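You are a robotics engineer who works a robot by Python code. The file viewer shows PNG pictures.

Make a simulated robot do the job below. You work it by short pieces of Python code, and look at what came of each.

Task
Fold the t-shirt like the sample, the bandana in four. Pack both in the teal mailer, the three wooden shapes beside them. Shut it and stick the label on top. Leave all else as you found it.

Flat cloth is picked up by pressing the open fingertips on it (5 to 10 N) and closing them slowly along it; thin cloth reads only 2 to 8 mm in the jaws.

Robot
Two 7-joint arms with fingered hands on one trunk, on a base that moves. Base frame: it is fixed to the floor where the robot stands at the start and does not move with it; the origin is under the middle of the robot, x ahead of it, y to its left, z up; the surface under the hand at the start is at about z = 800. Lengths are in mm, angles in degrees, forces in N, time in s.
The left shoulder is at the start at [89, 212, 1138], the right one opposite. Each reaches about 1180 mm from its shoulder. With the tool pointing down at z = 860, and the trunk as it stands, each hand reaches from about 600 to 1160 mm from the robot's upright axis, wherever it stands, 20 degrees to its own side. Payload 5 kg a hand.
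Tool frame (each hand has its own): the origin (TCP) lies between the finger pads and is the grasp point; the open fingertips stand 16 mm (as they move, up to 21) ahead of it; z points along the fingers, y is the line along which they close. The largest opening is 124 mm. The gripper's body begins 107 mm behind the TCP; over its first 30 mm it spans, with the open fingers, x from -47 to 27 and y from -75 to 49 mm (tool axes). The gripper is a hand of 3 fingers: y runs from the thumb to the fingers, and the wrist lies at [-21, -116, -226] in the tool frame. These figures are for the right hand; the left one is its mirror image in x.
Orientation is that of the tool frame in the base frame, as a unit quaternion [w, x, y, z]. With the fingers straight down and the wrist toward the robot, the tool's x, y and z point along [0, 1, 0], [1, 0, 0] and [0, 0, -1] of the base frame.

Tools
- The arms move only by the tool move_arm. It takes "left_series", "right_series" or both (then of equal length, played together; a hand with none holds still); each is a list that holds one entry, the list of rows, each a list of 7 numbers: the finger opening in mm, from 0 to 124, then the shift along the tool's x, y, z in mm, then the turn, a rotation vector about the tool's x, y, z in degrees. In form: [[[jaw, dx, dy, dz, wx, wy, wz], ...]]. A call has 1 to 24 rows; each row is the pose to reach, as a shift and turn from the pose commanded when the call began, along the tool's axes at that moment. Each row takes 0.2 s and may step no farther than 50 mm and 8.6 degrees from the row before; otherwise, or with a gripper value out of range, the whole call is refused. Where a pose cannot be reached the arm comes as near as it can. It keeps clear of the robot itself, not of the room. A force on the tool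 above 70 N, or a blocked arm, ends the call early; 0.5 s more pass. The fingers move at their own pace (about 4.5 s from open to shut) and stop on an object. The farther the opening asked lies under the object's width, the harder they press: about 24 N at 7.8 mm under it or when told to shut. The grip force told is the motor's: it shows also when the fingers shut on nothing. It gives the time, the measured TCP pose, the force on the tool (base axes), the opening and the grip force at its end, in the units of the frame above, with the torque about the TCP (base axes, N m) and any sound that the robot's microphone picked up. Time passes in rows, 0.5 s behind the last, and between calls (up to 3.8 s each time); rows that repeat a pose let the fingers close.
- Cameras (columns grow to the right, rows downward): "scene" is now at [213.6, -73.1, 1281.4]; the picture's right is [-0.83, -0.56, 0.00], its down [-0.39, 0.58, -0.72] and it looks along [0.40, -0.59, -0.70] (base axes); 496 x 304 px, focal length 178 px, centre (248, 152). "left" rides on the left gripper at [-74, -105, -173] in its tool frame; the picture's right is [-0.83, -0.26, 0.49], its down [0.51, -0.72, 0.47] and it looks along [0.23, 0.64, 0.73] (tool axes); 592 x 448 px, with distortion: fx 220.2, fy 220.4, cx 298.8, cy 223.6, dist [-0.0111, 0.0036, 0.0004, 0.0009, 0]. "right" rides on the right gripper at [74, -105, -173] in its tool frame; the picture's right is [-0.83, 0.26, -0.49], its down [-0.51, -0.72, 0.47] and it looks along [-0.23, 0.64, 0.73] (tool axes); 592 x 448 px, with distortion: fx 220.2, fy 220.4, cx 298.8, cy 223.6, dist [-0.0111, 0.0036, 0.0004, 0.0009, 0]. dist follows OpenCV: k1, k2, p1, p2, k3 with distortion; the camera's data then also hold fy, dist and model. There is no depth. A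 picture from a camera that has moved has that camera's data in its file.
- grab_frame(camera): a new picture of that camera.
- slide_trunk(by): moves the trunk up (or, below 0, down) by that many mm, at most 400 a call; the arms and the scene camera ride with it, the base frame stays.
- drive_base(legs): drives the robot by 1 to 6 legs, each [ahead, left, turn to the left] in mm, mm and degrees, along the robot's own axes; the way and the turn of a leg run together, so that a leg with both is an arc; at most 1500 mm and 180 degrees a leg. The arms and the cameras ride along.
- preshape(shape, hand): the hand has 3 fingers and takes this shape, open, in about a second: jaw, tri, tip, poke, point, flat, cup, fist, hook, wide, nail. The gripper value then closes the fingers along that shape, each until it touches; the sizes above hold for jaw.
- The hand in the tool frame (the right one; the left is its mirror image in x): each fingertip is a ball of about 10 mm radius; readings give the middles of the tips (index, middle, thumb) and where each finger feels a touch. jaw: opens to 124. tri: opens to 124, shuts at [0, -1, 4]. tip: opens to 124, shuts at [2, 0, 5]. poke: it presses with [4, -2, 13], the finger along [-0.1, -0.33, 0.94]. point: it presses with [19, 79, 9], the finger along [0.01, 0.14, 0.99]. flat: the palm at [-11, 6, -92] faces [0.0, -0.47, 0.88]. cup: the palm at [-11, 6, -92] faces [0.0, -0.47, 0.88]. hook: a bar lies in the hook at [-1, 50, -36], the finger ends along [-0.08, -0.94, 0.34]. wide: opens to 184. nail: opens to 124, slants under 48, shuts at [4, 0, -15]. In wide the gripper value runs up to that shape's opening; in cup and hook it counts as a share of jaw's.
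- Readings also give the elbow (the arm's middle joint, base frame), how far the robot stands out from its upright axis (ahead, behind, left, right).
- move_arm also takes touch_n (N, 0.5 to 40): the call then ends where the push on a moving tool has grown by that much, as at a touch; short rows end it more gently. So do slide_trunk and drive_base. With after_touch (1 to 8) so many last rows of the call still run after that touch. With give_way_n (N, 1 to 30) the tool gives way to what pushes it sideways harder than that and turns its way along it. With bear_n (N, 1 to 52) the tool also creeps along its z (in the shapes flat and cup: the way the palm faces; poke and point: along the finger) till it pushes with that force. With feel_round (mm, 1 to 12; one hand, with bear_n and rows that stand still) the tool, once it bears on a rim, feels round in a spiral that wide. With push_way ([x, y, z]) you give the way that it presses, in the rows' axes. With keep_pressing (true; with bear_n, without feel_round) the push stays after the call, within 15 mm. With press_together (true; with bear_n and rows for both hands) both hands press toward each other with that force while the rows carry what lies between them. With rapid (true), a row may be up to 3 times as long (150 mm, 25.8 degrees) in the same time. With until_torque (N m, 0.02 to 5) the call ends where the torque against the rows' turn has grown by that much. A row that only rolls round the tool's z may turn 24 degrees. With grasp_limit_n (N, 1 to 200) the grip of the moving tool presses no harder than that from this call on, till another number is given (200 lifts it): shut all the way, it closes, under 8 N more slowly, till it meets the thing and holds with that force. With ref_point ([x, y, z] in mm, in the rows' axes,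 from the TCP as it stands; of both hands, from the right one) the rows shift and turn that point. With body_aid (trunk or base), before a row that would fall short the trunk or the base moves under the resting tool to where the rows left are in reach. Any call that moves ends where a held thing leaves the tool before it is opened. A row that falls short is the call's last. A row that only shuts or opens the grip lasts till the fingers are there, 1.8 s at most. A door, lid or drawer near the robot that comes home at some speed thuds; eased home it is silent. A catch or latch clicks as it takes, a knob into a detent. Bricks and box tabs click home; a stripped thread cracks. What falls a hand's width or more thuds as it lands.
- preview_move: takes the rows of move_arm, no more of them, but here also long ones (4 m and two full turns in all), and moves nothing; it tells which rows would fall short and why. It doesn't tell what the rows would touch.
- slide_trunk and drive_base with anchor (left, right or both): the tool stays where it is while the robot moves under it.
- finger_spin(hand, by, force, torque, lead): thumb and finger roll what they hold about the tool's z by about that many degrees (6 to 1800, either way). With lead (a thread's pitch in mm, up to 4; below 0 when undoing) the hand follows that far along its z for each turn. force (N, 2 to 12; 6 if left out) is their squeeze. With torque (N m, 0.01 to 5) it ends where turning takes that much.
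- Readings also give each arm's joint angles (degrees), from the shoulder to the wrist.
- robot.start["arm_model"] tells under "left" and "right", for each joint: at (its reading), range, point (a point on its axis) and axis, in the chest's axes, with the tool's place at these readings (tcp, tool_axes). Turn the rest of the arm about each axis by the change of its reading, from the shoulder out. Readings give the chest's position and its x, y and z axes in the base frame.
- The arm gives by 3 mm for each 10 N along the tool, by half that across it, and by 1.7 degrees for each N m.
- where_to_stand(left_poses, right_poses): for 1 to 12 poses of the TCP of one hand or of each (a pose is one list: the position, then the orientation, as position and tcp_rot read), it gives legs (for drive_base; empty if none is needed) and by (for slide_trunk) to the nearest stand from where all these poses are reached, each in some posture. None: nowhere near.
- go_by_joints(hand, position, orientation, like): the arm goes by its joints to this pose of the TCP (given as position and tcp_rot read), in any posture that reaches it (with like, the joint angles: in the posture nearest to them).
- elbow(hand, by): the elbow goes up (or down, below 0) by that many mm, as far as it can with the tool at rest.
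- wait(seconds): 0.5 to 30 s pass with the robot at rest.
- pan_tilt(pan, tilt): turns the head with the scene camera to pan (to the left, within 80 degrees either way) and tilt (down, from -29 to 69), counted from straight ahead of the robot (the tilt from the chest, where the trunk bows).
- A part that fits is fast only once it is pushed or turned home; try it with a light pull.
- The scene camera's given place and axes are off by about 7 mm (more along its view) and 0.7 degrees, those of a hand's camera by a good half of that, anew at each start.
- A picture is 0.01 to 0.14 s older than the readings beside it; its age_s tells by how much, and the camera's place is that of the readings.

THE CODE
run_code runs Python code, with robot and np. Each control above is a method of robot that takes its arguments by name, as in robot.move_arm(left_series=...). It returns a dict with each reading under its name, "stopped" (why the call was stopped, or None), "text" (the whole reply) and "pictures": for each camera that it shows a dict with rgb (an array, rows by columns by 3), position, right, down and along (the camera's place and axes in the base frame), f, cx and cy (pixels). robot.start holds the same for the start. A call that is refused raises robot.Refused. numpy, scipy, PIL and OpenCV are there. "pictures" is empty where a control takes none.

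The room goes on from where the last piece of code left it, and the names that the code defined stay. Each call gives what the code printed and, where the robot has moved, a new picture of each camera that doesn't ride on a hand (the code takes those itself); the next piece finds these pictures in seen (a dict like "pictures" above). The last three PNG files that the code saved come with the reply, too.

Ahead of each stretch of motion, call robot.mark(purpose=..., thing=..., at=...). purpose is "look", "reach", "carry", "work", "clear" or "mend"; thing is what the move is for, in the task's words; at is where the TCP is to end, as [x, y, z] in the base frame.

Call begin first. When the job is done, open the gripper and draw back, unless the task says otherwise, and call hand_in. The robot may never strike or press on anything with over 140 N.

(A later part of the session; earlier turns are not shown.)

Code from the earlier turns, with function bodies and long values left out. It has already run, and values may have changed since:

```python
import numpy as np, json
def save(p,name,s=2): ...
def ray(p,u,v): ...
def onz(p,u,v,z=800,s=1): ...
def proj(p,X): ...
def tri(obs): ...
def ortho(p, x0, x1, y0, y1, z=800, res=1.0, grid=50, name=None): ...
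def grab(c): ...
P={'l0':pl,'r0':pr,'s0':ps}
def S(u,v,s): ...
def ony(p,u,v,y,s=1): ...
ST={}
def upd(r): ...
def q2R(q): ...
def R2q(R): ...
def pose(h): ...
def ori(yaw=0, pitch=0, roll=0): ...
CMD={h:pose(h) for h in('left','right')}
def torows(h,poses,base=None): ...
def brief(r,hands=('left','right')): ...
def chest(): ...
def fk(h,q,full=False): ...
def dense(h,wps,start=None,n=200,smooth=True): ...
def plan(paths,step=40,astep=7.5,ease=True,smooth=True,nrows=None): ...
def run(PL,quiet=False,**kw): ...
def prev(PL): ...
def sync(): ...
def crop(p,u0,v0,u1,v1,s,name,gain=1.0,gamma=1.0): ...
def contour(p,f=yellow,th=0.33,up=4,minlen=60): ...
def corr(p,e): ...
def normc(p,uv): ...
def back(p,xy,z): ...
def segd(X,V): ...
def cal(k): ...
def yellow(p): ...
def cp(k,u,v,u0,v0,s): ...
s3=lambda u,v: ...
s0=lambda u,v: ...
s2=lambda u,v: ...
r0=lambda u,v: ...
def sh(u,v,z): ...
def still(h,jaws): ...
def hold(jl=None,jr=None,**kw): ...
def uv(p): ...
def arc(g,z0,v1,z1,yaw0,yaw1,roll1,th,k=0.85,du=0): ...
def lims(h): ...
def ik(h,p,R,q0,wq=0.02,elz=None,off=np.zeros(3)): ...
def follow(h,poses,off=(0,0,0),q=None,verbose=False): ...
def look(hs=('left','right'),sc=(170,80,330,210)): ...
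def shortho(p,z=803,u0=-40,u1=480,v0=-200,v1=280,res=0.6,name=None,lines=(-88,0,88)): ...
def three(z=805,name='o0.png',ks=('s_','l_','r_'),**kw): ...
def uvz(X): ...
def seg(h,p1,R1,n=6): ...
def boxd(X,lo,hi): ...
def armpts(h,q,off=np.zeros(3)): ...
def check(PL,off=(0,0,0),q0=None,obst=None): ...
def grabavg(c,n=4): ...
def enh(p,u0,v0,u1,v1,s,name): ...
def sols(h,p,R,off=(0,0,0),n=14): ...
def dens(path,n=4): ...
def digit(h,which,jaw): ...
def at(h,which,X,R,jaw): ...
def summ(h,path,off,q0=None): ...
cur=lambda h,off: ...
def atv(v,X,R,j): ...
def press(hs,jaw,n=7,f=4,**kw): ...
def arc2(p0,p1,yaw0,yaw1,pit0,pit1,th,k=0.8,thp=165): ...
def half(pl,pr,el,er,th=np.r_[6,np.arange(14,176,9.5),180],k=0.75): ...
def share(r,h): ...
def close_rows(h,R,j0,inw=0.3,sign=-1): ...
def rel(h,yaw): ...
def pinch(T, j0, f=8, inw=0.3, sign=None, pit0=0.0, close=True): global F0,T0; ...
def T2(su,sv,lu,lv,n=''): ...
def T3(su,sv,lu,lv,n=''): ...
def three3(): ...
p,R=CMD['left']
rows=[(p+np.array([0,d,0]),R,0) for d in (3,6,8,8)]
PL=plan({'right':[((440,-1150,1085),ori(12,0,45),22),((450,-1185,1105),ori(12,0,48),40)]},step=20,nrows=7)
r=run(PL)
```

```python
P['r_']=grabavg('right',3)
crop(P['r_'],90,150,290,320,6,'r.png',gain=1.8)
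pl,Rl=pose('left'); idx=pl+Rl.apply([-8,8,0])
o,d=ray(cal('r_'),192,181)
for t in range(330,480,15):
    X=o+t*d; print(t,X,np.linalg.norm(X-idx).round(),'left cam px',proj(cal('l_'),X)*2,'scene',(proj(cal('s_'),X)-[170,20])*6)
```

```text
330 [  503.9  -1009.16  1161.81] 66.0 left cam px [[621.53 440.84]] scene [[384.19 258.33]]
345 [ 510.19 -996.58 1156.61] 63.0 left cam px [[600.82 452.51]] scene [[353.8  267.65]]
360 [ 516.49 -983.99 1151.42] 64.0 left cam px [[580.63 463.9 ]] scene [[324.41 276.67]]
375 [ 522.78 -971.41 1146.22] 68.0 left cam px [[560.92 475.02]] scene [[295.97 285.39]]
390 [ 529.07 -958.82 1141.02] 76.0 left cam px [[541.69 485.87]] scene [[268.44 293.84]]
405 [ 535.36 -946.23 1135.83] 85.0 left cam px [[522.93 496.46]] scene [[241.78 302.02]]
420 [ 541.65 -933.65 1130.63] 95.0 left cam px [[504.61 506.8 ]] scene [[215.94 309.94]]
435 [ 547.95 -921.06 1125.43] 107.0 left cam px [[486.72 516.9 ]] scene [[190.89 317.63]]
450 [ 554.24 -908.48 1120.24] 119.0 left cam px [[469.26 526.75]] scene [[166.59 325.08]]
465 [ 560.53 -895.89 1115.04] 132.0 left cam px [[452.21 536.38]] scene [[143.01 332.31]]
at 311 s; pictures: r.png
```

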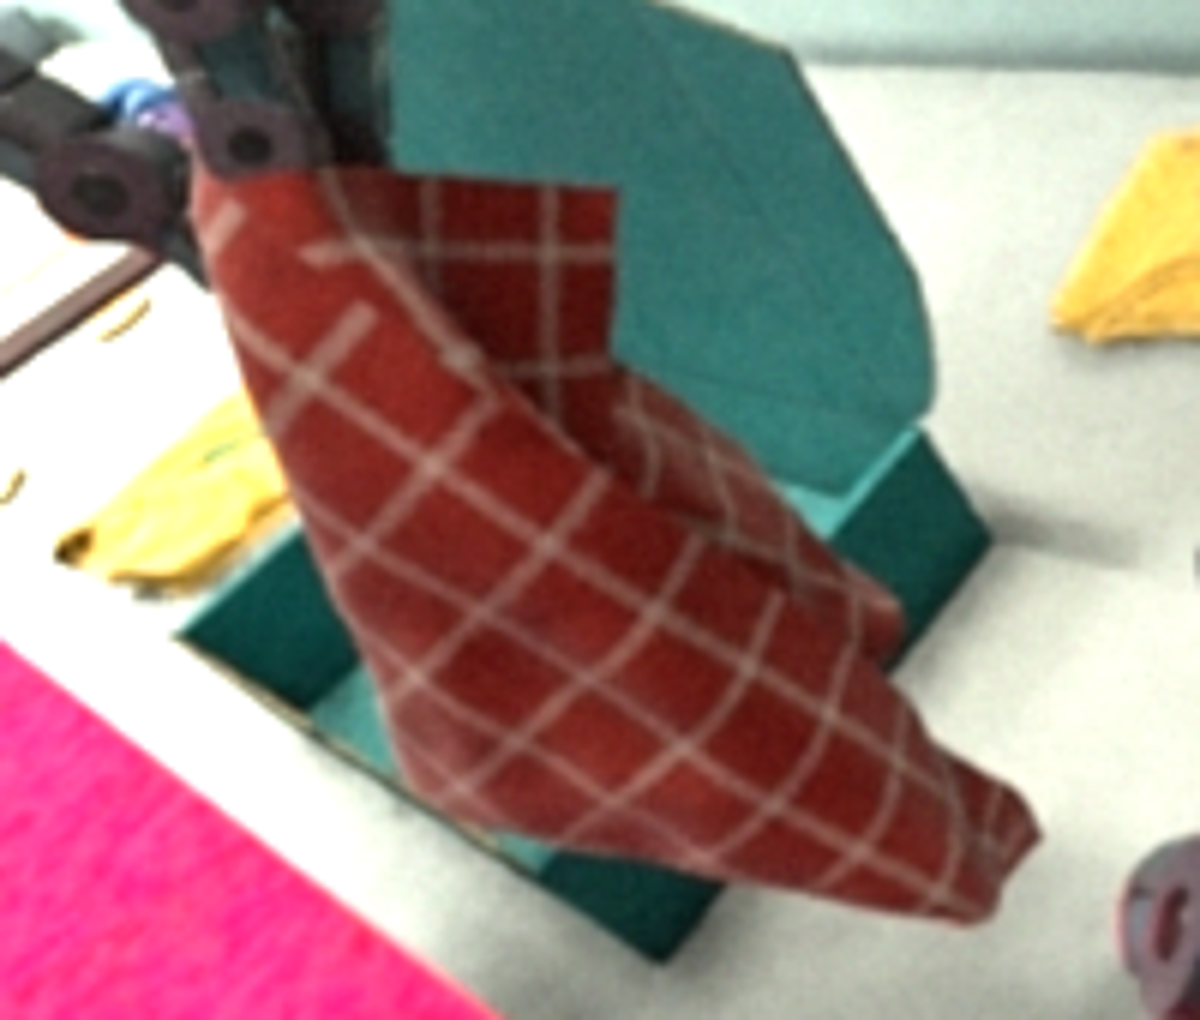

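```python
robot.mark(purpose='mend',thing='bandana corner',at=[466,-1010,1140])
PL=plan({'left':[((470,-960,1185),ori(-85,0,-18),0)],'right':[((470,-1115,1165),ori(5,0,62),34)]},step=25,astep=6)
if check(PL):
    r=run(PL)
    P['s_']=grabavg('scene',2); P['r_']=grabavg('right',2); P['l_']=grab('left')
    crop(P['r_'],150,140,370,360,5,'r.png',gain=1.7)
    crop(P['s_'],180,10,300,170,7,'s.png',gain=1.3)
    crop(P['l_'],180,130,460,410,4,'l.png',gain=1.3)
```

```text
left ik err 0.0 margin 10.7 table (207, 3, 6) {'lid': (112, 6, 11), 'box': (136, 3, 8), 'wingL': (267, 4, 8), 'wingR': (172, 6, 11), 'post': (871, 13, 11)} q [ 115.24   26.61  -42.2    87.18  110.51 -104.3   -10.06] elbow [ 319.23 -599.58 1097.98]
right ik err 0.0 margin 22.9 table (337, 13, 0) {'lid': (385, 13, 11), 'box': (478, 13, 11), 'wingL': (741, 13, 11), 'wingR': (313, 13, 11), 'post': (127, 3, 0)} q [128.92  69.97 -80.59 121.09 102.71 -33.39  68.41] elbow [   81.03 -1653.93  1159.9 ]
t 313.6 stopped: None
  left [469.6, -960.1, 1186.2] F [-0.4, -0.1, -0.1] open 0.0 grip 24.4 J [116.6, 28.0, -45.0, 87.1, 112.5, -102.3, -10.9] elb [314.9, -590.0, 1109.2]
  right [469.2, -1114.6, 1165.7] F [0.1, 0.6, 1.5] open 35.6 grip 0.2 J [129.1, 70.0, -80.9, 121.2, 102.7, -33.2, 68.5] elb [80.2, -1654.0, 1162.3]
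  > left joints allow a turn about the tool's z of: [60.0, -170.0]
  > right joints allow a turn about the tool's z of: [150.0, -220.0]
  > stops so far: 1
at 315 s; pictures: scene, r.png, s.png, l.png
```

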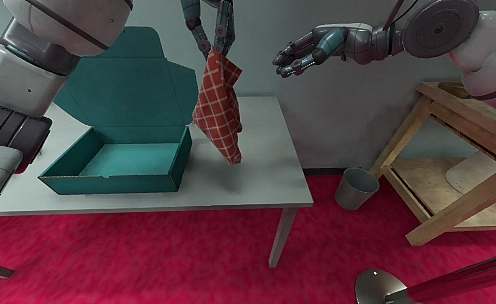

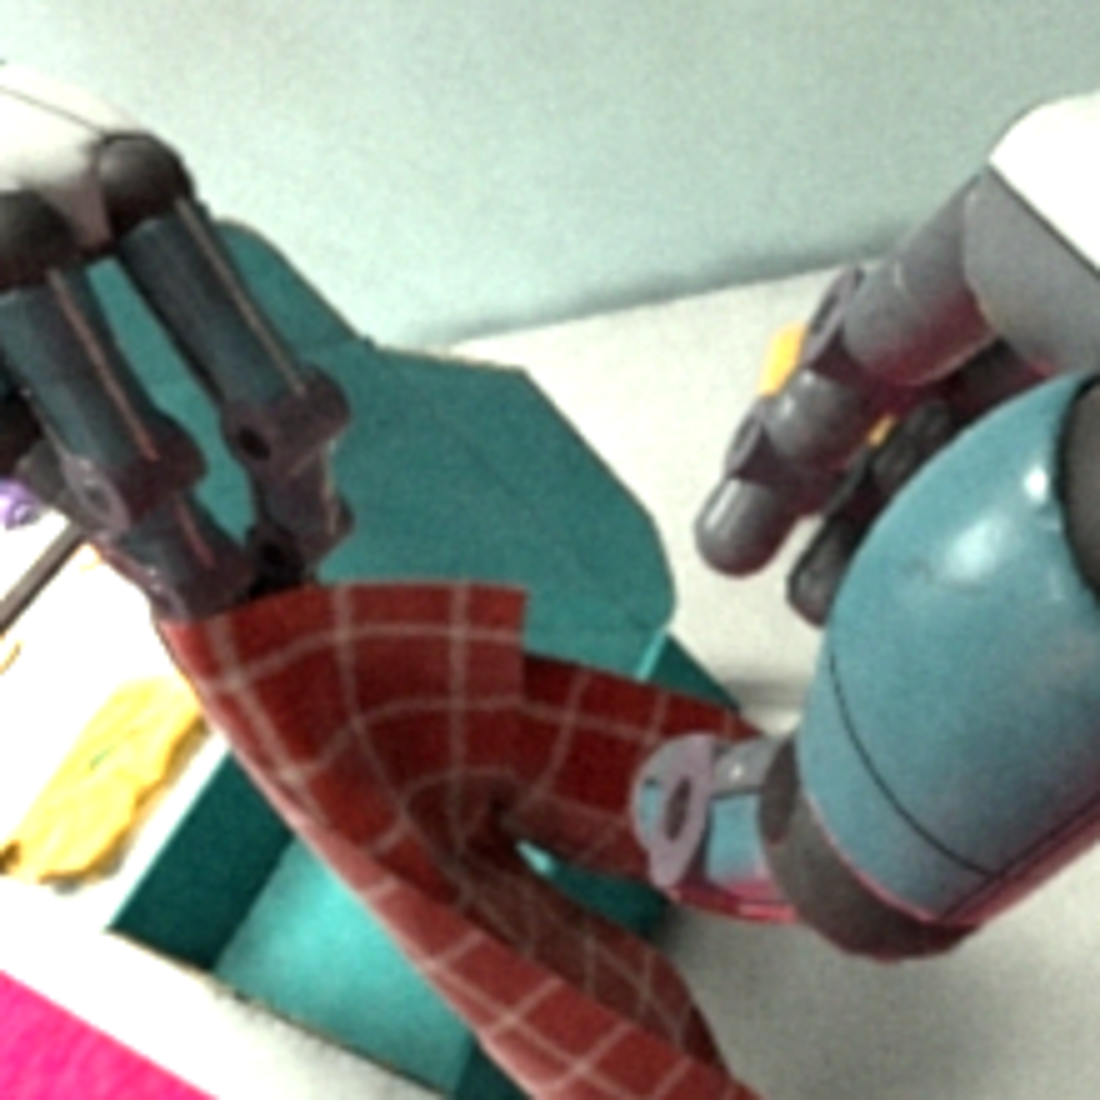

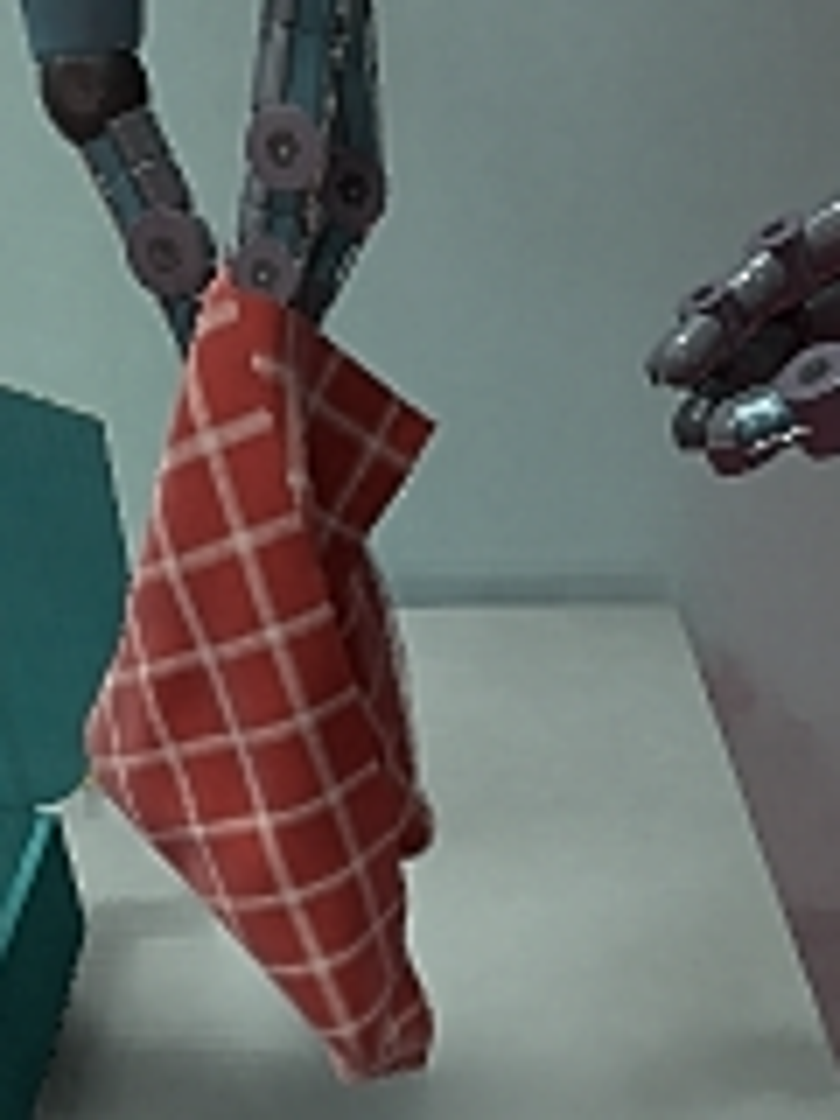

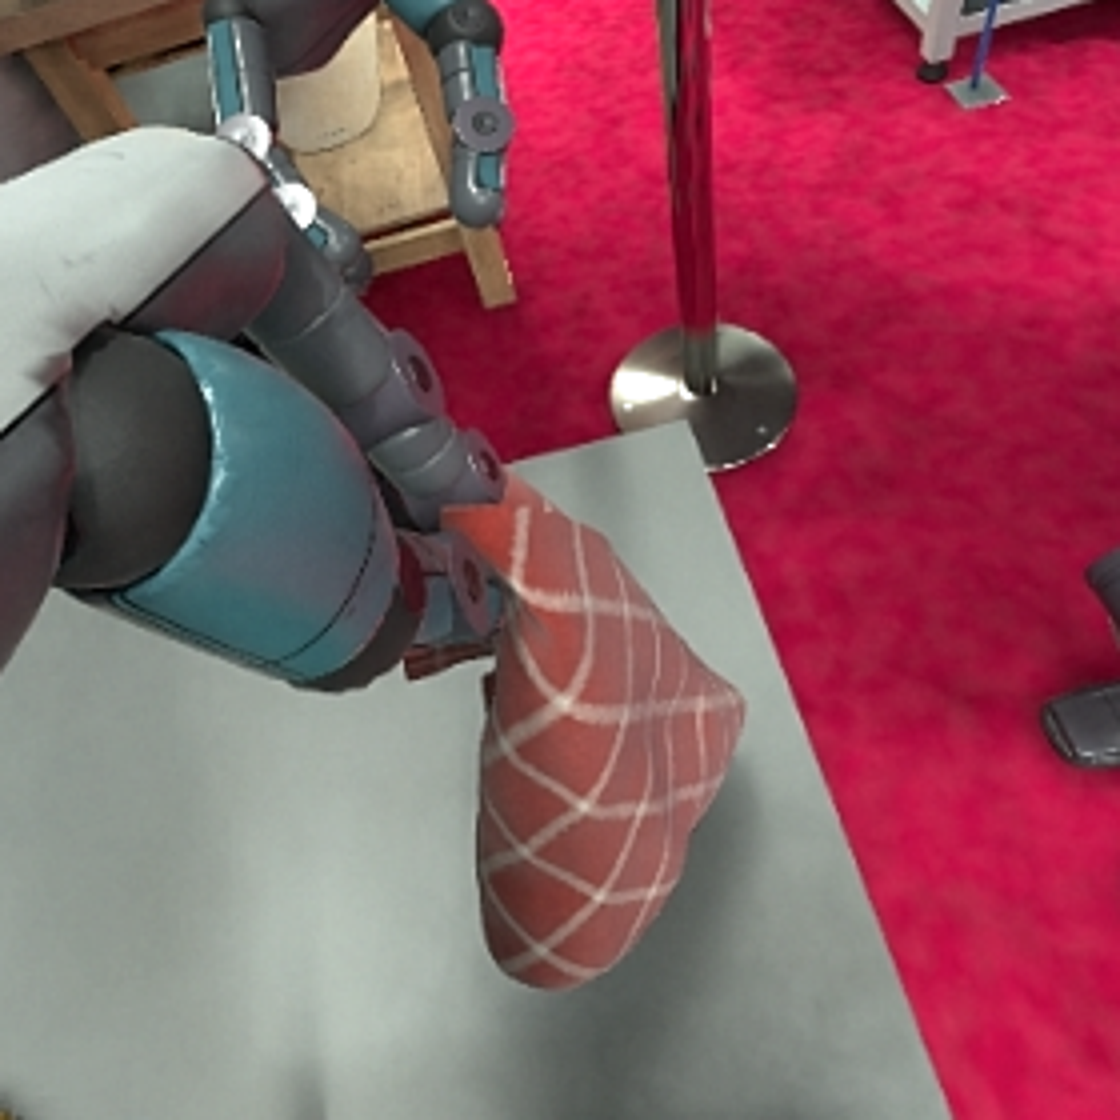

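```python
def T4(su,sv,ru,rv,n=''):
    X,e=tri([cp('s_',su,sv,180,10,7),cp('r_',ru,rv,150,140,5)]);print(n,X,round(e[0],1));return X
T4(437,422,526,593,'D')
T4(397,402,460,585,'top l1')
T4(337,355,340,590,'top l2')
T4(375,443,458,632,'x11')
T4(315,397,345,640,'x21')
T4(412,468,524,637,'side l1')
T4(362,535,524,705,'side l2')
T4(680,360,735,540,'index'); T4(745,435,680,795,'thumb')
p,R=pose('right'); tips=[p+R.apply(t) for t in ST['right_fingertips']]; print(tips)
print((proj(cal('r_'),tips)-[150,140]+0.5)*5); print((proj(cal('s_'),tips)-[180,10]+0.5)*7)
```

```text
D [  496.07 -1027.06  1151.  ] 1.8
top l1 [  492.1  -1013.02  1159.75] 2.5
top l2 [ 478.18 -994.26 1178.29] 2.1
x11 [  485.79 -1005.01  1148.08] 2.1
x21 [ 471.98 -986.83 1166.44] 1.0
side l1 [  491.39 -1017.59  1137.37] 2.1
side l2 [ 485.14 -999.62 1114.55] 0.2
index [  492.35 -1109.67  1171.21] 2.1
thumb [  438.5  -1118.86  1165.92] 4.3
[array([  494.63, -1104.7 ,  1170.7 ]), array([  496.31, -1114.71,  1148.44]), array([  442.09, -1114.59,  1164.44])]
[[728.44 541.87]
 [820.46 596.81]
 [690.03 797.03]]
[[661.62 354.41]
 [681.96 420.69]
 [721.09 425.08]]
at 315 s; pictures: none, as the robot has not moved
```

```python
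RD_=ori(25,0,72)
g=np.array([490.,-1004,1148])-RD_.apply([4,0,4])
PL=plan({'right':[(g-RD_.apply([0,0,45]),RD_,28),(g,RD_,24)]},step=20)
if check(PL):
    r=run(PL,quiet=True)
    r=hold(jr=[18,12,6,0,0])
    P['s_']=grab('scene'); P['r_']=grab('right')
    crop(P['r_'],150,140,370,360,5,'r.png',gain=1.7)
    crop(P['s_'],180,10,300,170,7,'s.png',gain=1.3)
```

```text
right ik err 0.0 margin 25.3 table (311, 6, 7) {'lid': (259, 13, 7), 'box': (368, 13, 7), 'wingL': (615, 13, 7), 'wingR': (182, 13, 7), 'post': (133, 3, 3)} q [114.26  53.64 -70.8  107.71 129.66 -35.66  37.15] elbow [  193.36 -1581.25  1098.42]
t 320.4 stopped: None
  right [491.3, -1008.5, 1146.2] F [0.6, 1.3, 2.0] open 5.6 grip 24.2 J [114.8, 53.9, -71.7, 107.9, 129.9, -35.2, 37.1] elb [191.9, -1582.0, 1102.9]
  > right joints allow a turn about the tool's z of: [160.0, -180.0]
  > stops so far: 1
at 321 s; pictures: scene, r.png, s.png
```

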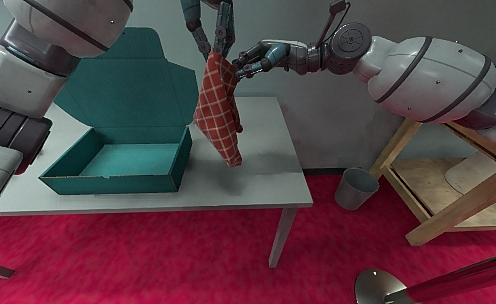

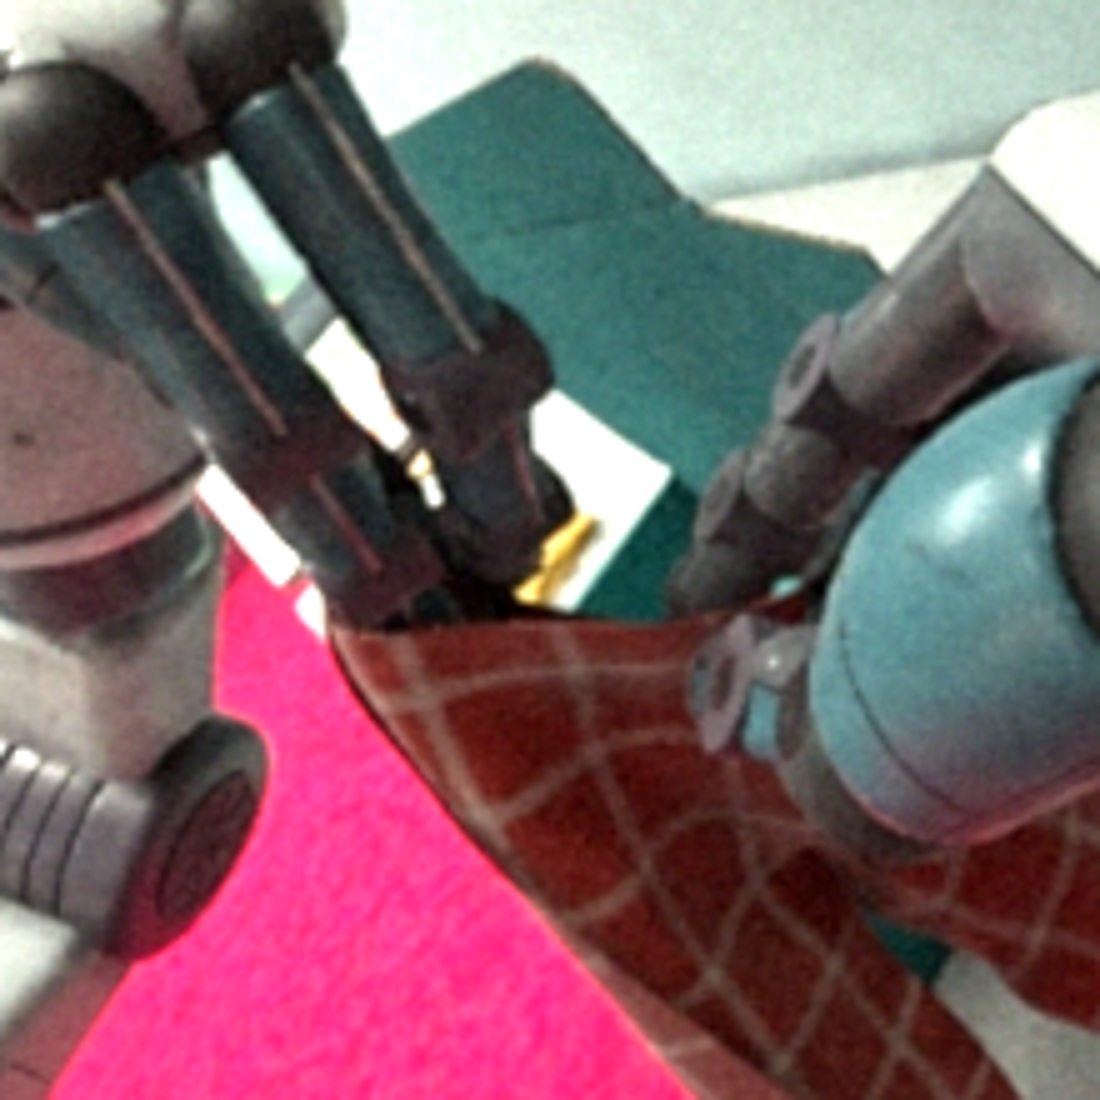

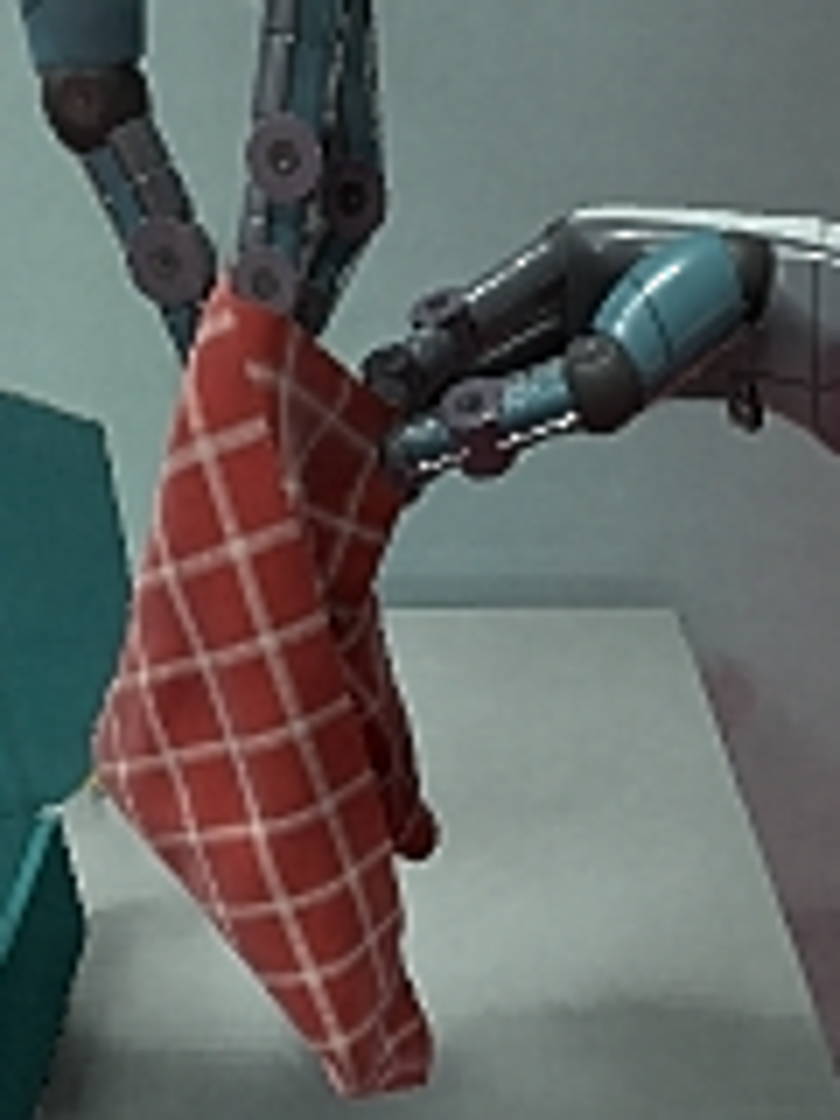

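```python
robot.mark(purpose='mend',thing='bandana',at=[480,-1080,1250])
PL=plan({'left':[((465,-1015,1262),ori(-45,0,-28),0)],'right':[((485,-1075,1240),ori(15,0,55),0)]},step=25,astep=6)
print([round(np.linalg.norm(a[0]-b[0])) for a,b in zip(PL['left'],PL['right'])])
PL2=plan({'left':[((465,-1013,1264),ori(-45,0,-28),20),((462,-990,1285),ori(-40,0,-30),30)],'right':[((485,-1075,1240),ori(15,0,55),0),((485,-1085,1243),ori(13,0,50),0)]},step=25,astep=6,nrows=6)
if check(PL):
    r=run(PL)
    r=run(PL2)
    look(sc=(180,0,330,190))
```

```text
[66, 66, 66, 66, 66, 66, 67, 67]
left ik err 0.0 margin 14.2 table (228, 3, 0) {'lid': (120, 6, 0), 'box': (152, 3, 0), 'wingL': (269, 4, 0), 'wingR': (182, 6, 0), 'post': (872, 13, 0)} q [121.86  31.44 -46.57  96.1  101.87 -87.9   32.93] elbow [ 303.35 -565.18 1151.39]
right ik err 0.0 margin 33.8 table (325, 6, 0) {'lid': (264, 13, 0), 'box': (378, 13, 0), 'wingL': (621, 13, 0), 'wingR': (190, 13, 0), 'post': (146, 3, 0)} q [134.64  59.35 -76.94 110.15 113.98 -47.01  56.24] elbow [  152.01 -1610.19  1199.79]
t 323.4 stopped: None
  left [463.8, -1015.1, 1262.6] F [-0.3, -0.1, -0.2] open 0.0 grip 24.0 J [121.9, 31.2, -46.3, 96.0, 101.9, -88.3, 33.1] elb [304.0, -567.0, 1150.0]
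  right [484.4, -1075.2, 1239.8] F [-0.1, 0.8, 1.3] open 2.2 grip 23.8 J [136.2, 59.5, -78.7, 110.0, 115.1, -46.6, 55.5] elb [149.9, -1610.3, 1205.1]
  > left joints allow a turn about the tool's z of: [110.0, -130.0]
  > right joints allow a turn about the tool's z of: [150.0, -200.0]
  > stops so far: 1
Traceback (most recent call last):
  File "code103", line 7, in <module>
    r=run(PL2)
  File "code6", line 43, in run
    r=upd(robot.move_arm(**args,**kw))
          ~~~~~~~~~~~~~~^^^^^^^^^^^^^
Refused: row 1 steps farther than a row can; nothing moved
at 324 s; pictures: scene
```

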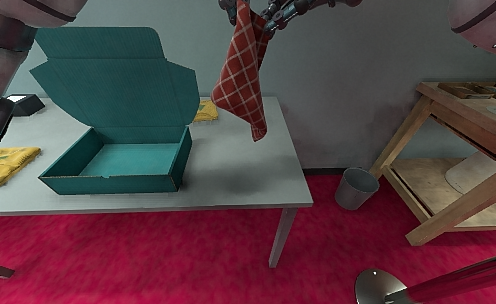

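```python
PL2=plan({'left':[((465,-1013,1264),ori(-45,0,-28),20),((462,-975,1270),ori(-38,0,-32),32),((462,-935,1215),ori(-28,0,-38),40)],'right':[((485,-1075,1240),ori(15,0,55),0),((485,-1082,1243),ori(13,0,48),0),((485,-1095,1248),ori(10,0,35),0)]},step=20,astep=6,nrows=10)
print([round(a[2]) for a in PL2['left']])
if check(PL2):
    r=run(PL2)
    look(sc=(180,0,330,190))
```

```text
[21, 25, 29, 33, 34, 36, 37, 38, 40, 40]
left ik err 0.0 margin 26.8 table (227, 3, 9) {'lid': (147, 13, 9), 'box': (176, 3, 9), 'wingL': (293, 3, 0), 'wingR': (188, 13, 9), 'post': (892, 13, 0)} q [112.01  45.17 -42.19 107.32  99.78 -79.38  46.67] elbow [ 233.09 -470.31 1093.32]
right ik err 0.0 margin 23.1 table (452, 0, 0) {'lid': (334, 13, 0), 'box': (501, 13, 0), 'wingL': (700, 13, 0), 'wingR': (292, 13, 0), 'post': (205, 3, 0)} q [146.87  56.22 -83.03 110.02 102.41 -61.43  61.6 ] elbow [  154.45 -1594.12  1259.25]
t 327.7 stopped: None
  left [461.1, -935.5, 1215.4] F [-0.2, -0.4, 0.0] open 38.4 grip 0.0 J [112.4, 45.3, -42.4, 107.4, 100.0, -79.2, 46.9] elb [233.0, -470.2, 1093.0]
  right [484.4, -1094.8, 1248.6] F [0.0, 0.7, 0.4] open 2.2 grip 24.4 J [147.3, 56.2, -83.2, 110.0, 102.7, -61.3, 61.6] elb [154.0, -1593.8, 1258.9]
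  > left joints allow a turn about the tool's z of: [140.0, -160.0]
  > right joints allow a turn about the tool's z of: [150.0, -190.0]
  > stops so far: 1
at 331 s; pictures: scene, l.png, r.png, s.png
```

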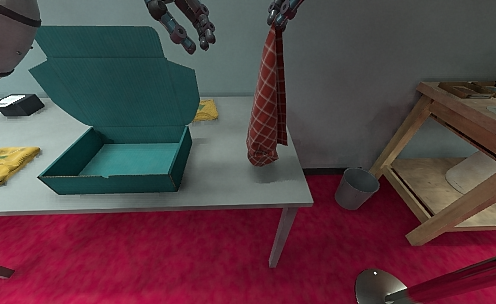

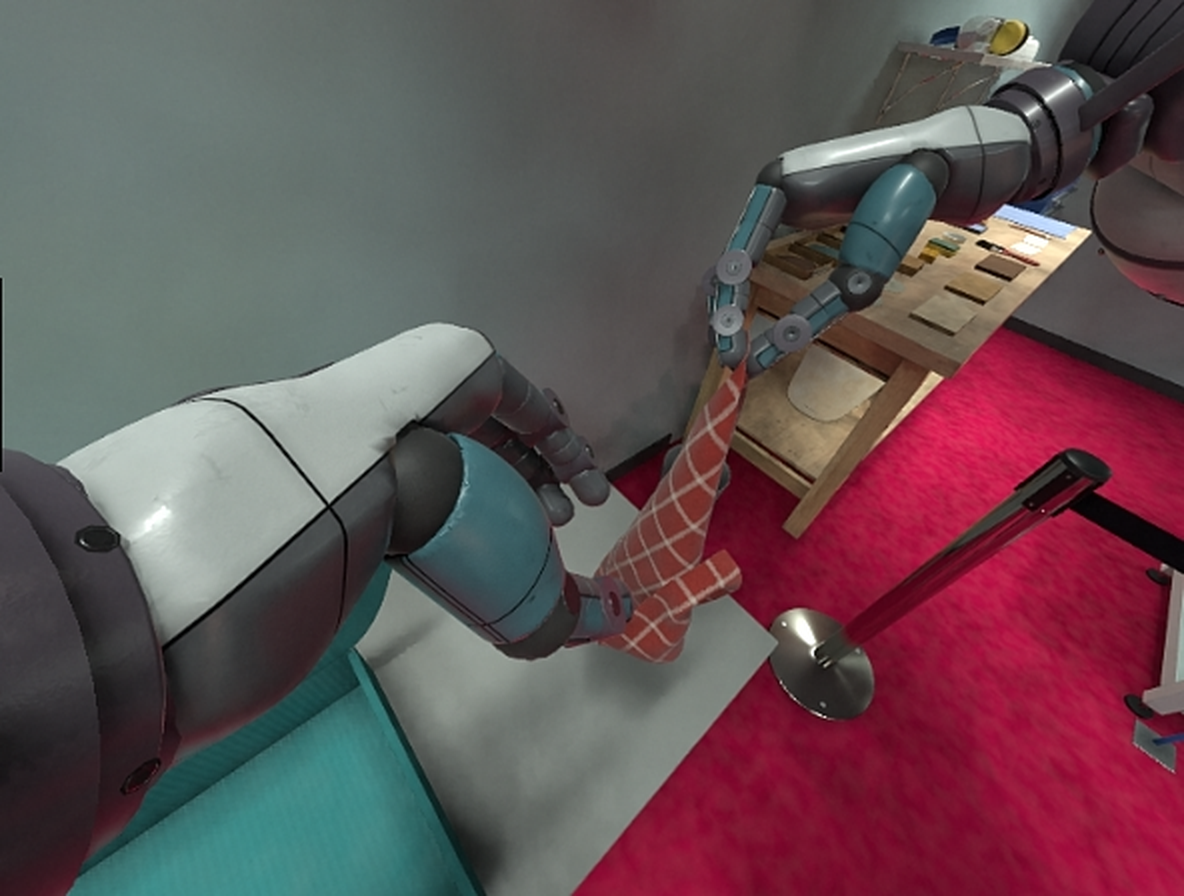

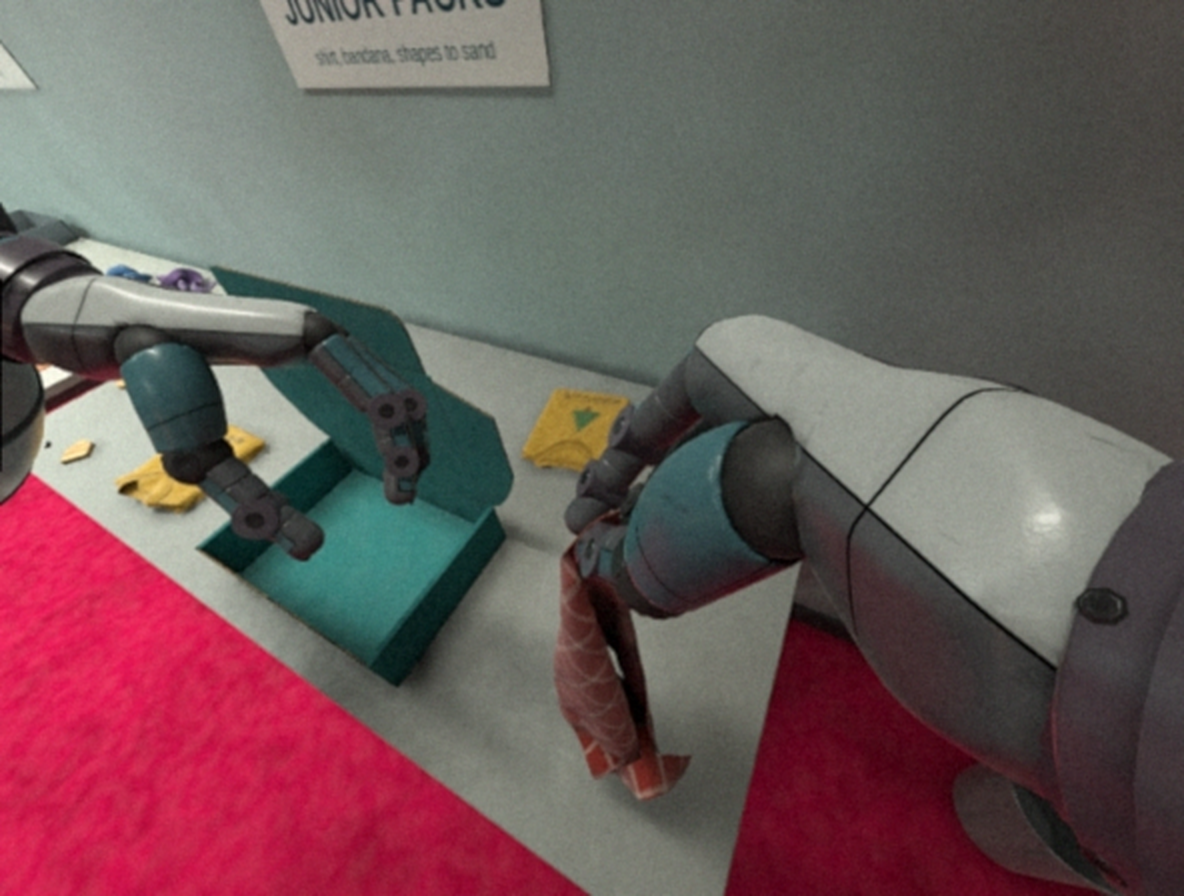

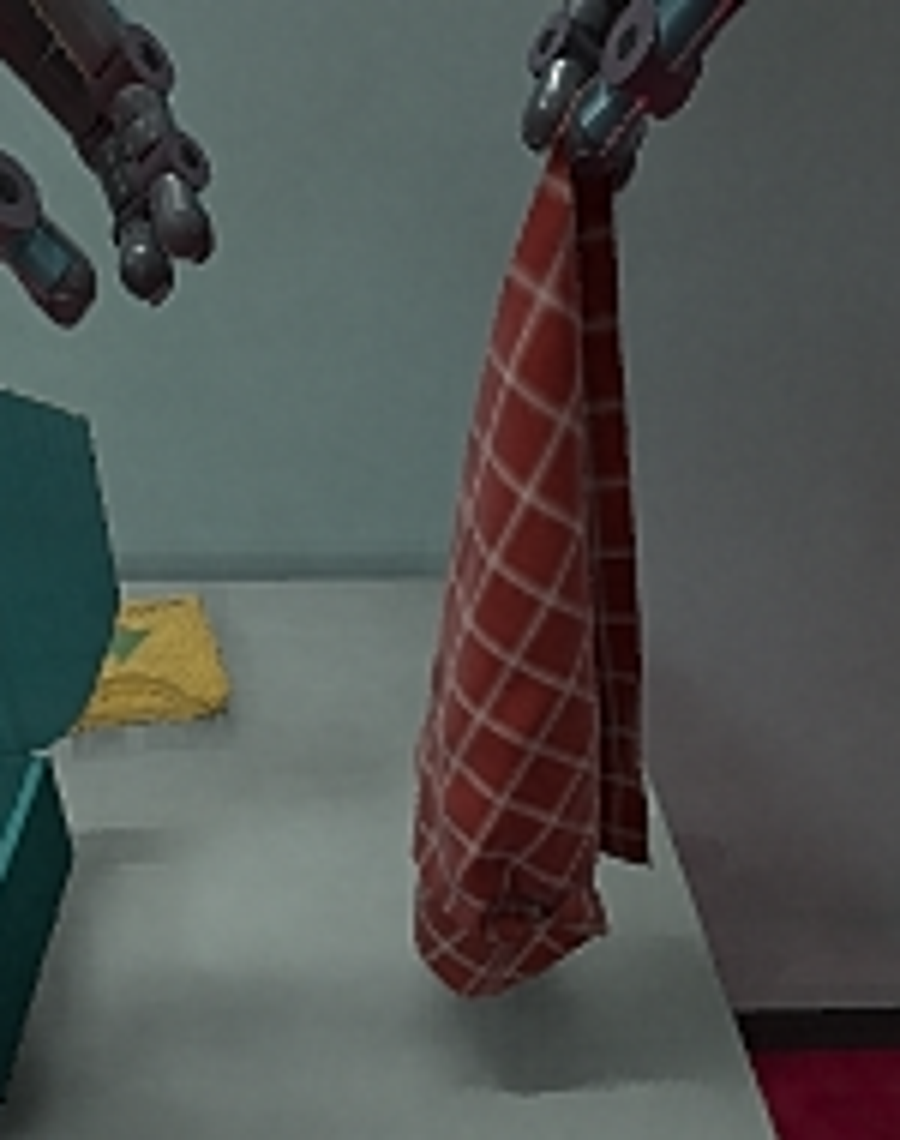

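```python
P['l_']=grabavg('left',3); P['r_']=grabavg('right',3); P['s_']=grabavg('scene',3)
crop(P['l_'],280,170,400,350,7,'l.png',gain=1.4)
crop(P['r_'],255,240,365,410,7,'r.png',gain=1.8)
crop(P['s_'],230,90,305,180,12,'s.png',gain=1.7)
```

```text
at 332 s; pictures: l.png, r.png, s.png
```

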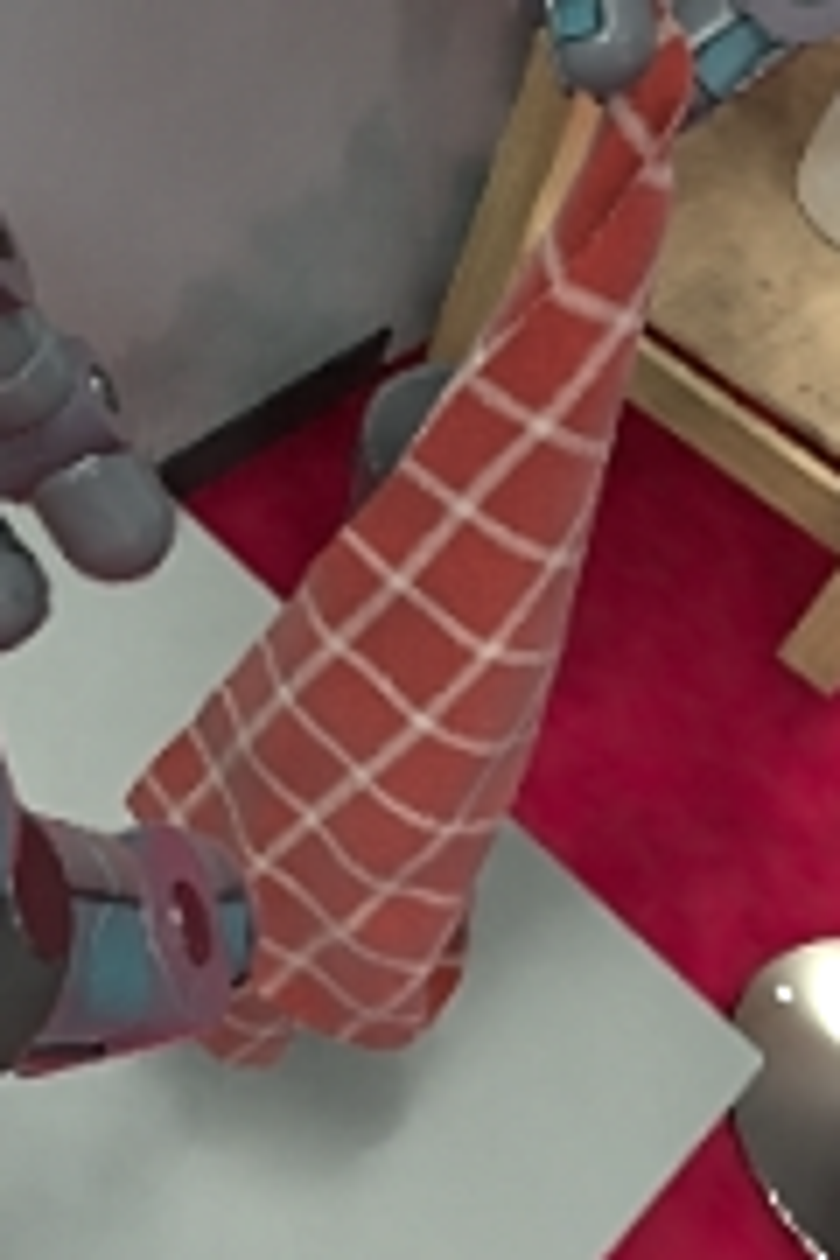

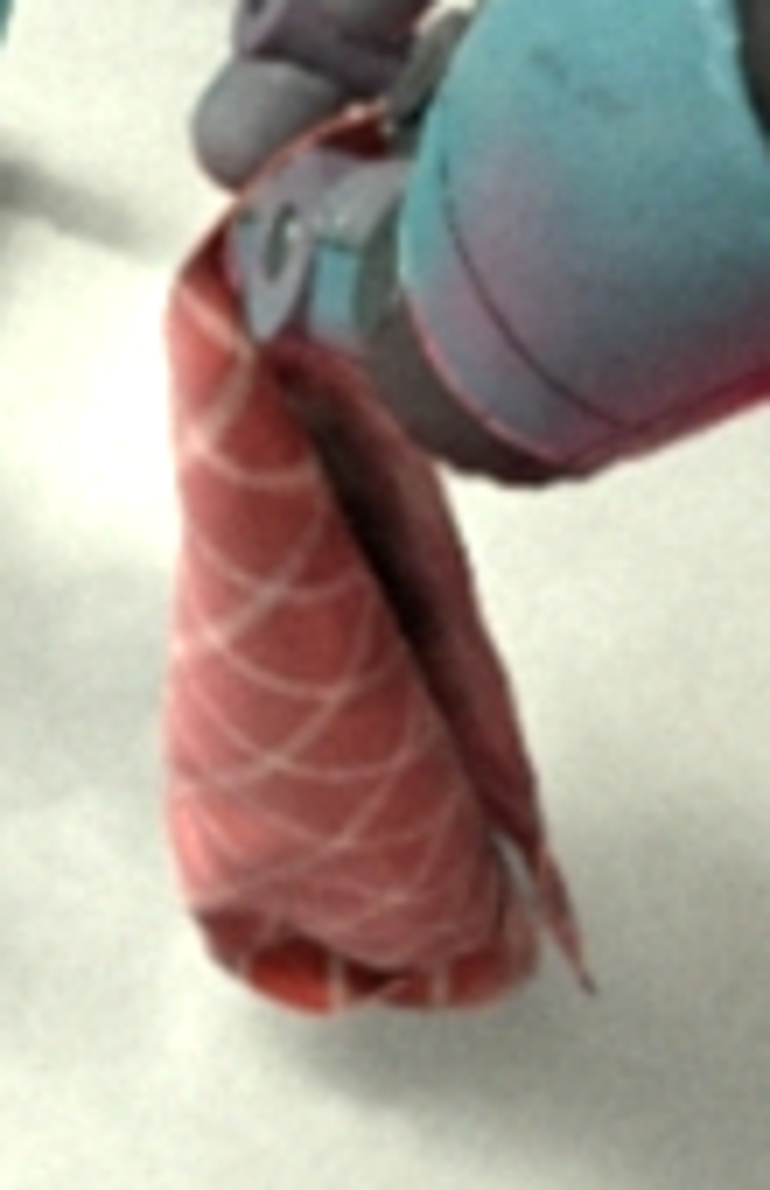

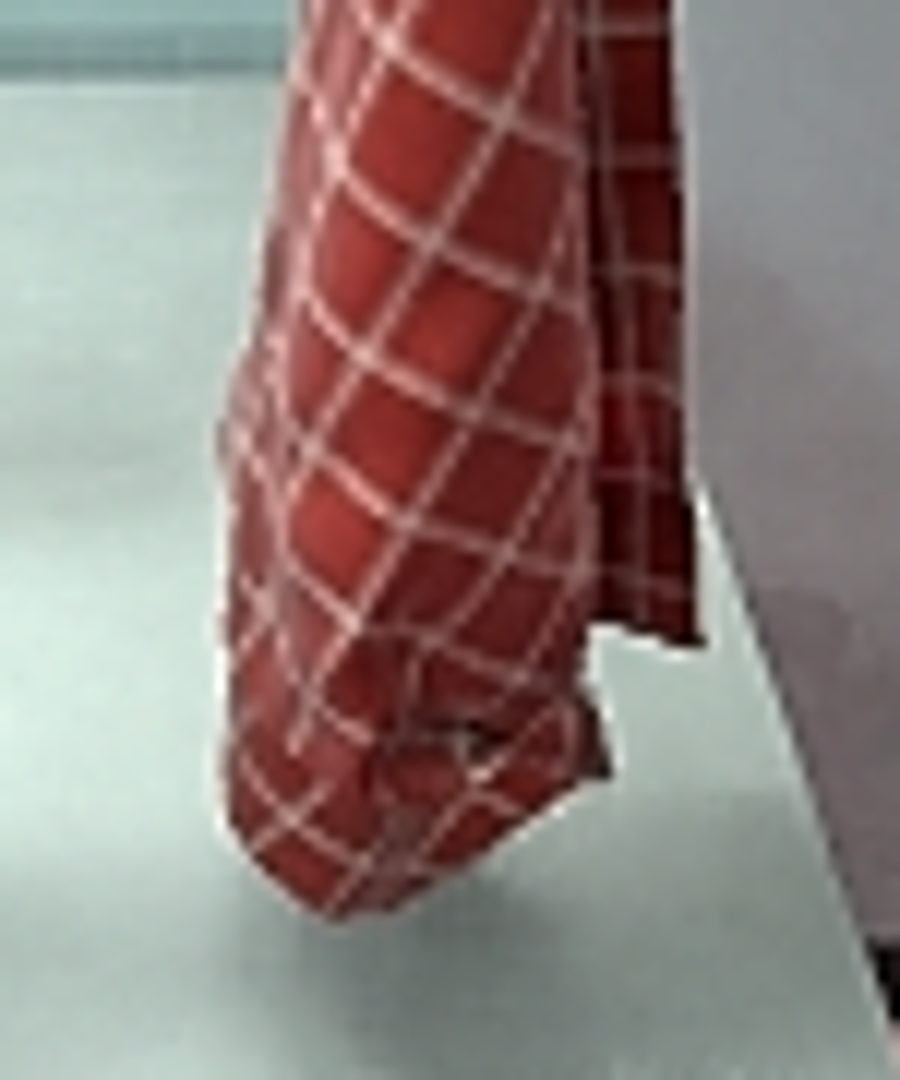

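```python
def T5(su,sv,lu,lv,n=''):
    X,e=tri([cp('s_',su,sv,230,90,12),cp('l_',lu,lv,280,170,7)]);print(n,X,round(e[0],1));return X
o,d=ray(cal('l_'),280+128/7-.5,170+803/7-.5)
for t in range(420,560,15):
    X=o+t*d; print(t,X,np.linalg.norm(X-pose('right')[0]).round(),'scene',(proj(cal('s_'),X)-[230,90]+.5)*12,'right',(proj(cal('r_'),X)-[255,240]+.5)*7)
print(tri([cp('s_',703,645,230,90,12),cp('r_',593,992,255,240,7)]))
for a in [(385,45,490,652),(340,172,423,722),(303,295,362,775),(435,240,508,748),(365,358,445,828),(308,448,385,888),(280,400,312,822),(470,412,452,900),(265,605,295,962),(295,745,343,1037)]: T5(*a)
```

```text
420 [  505.24 -1009.36  1035.21] 231.0 scene [[ 78.69 242.44]] right [[102.45 468.82]]
435 [  509.36 -1015.39  1022.11] 241.0 scene [[104.56 280.72]] right [[137.25 483.36]]
450 [  513.49 -1021.42  1009.01] 252.0 scene [[129.27 317.27]] right [[170.42 497.21]]
465 [  517.62 -1027.46   995.91] 264.0 scene [[152.89 352.2 ]] right [[202.08 510.43]]
480 [  521.74 -1033.49   982.82] 275.0 scene [[175.49 385.63]] right [[232.32 523.04]]
495 [  525.87 -1039.53   969.72] 287.0 scene [[197.14 417.65]] right [[261.23 535.1 ]]
510 [  530.   -1045.56   956.62] 300.0 scene [[217.89 448.34]] right [[288.91 546.63]]
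525 [  534.12 -1051.59   943.52] 312.0 scene [[237.8  477.79]] right [[315.42 557.68]]
540 [  538.25 -1057.63   930.42] 325.0 scene [[256.91 506.06]] right [[340.84 568.27]]
555 [  542.38 -1063.66   917.33] 338.0 scene [[275.29 533.24]] right [[365.24 578.43]]
(array([  463.61, -1166.68,   935.02]), [2.860727964003282, 2.860727964003524])
 [  456.79 -1072.95  1104.4 ] 1.1
 [  461.7  -1065.69  1073.8 ] 0.9
 [  468.79 -1060.66  1040.58] 0.6
 [  444.5  -1083.81  1065.7 ] 1.8
 [  445.43 -1070.74  1036.67] 1.3
 [  448.95 -1059.33  1010.75] 1.2
 [  475.21 -1057.19  1008.34] 1.0
 [  436.44 -1082.49  1018.87] 15.2
 [  460.18 -1051.08   955.3 ] 1.7
 [  438.46 -1057.79   926.97] 1.2
at 332 s; pictures: none, as the robot has not moved
```

```python
robot.mark(purpose='reach',thing='bandana corner',at=[470,-1060,1005])
PL=plan({'right':[((510,-1110,1280),ori(85,0,30),0)],'left':[((462,-945,1090),ori(-8,0,-62),36),((465,-975,1008),ori(5,0,-85),32)]},step=25,astep=5.5)
if check(PL):
    r=run(PL)
    P['l_']=grab('left'); P['s_']=grab('scene'); 
    crop(P['l_'],230,140,480,390,4,'l.png',gain=1.3)
    crop(P['s_'],200,60,320,180,9,'s.png',gain=1.5)
```

```text
right ik err 0.0 margin 9.9 table (390, 1, 14) {'lid': (296, 13, 14), 'box': (524, 13, 11), 'wingL': (663, 13, 14), 'wingR': (285, 13, 14), 'post': (252, 3, 2)} q [ 137.17   30.94  -69.81   64.61  137.18 -105.12  -19.73] elbow [  297.36 -1432.85  1248.15]
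left ik err 0.0 margin 15.8 table (98, 6, 14) {'lid': (132, 13, 2), 'box': (71, 9, 14), 'wingL': (293, 6, 2), 'wingR': (130, 13, 6), 'post': (898, 13, 14)} q [ 58.57  46.89 -29.78 128.22  51.11 -28.61  94.52] elbow [  52.34 -456.18  840.97]
t 335.6 stopped: None
  right [509.0, -1109.7, 1280.9] F [0.5, 0.7, 0.0] open 0.8 grip 24.5 J [137.5, 31.1, -70.5, 64.8, 137.8, -104.7, -19.9] elb [296.1, -1434.0, 1250.9]
  left [464.5, -974.9, 1008.3] F [0.0, -0.3, -0.7] open 33.3 grip 0.1 J [60.0, 48.6, -32.0, 128.2, 49.7, -26.8, 96.9] elb [54.9, -446.8, 854.0]
  > left joints allow a turn about the tool's z of: [360.0, -160.0]
  > right joints allow a turn about the tool's z of: [130.0, -30.0]
  > stops so far: 1
at 337 s; pictures: scene, l.png, s.png
```

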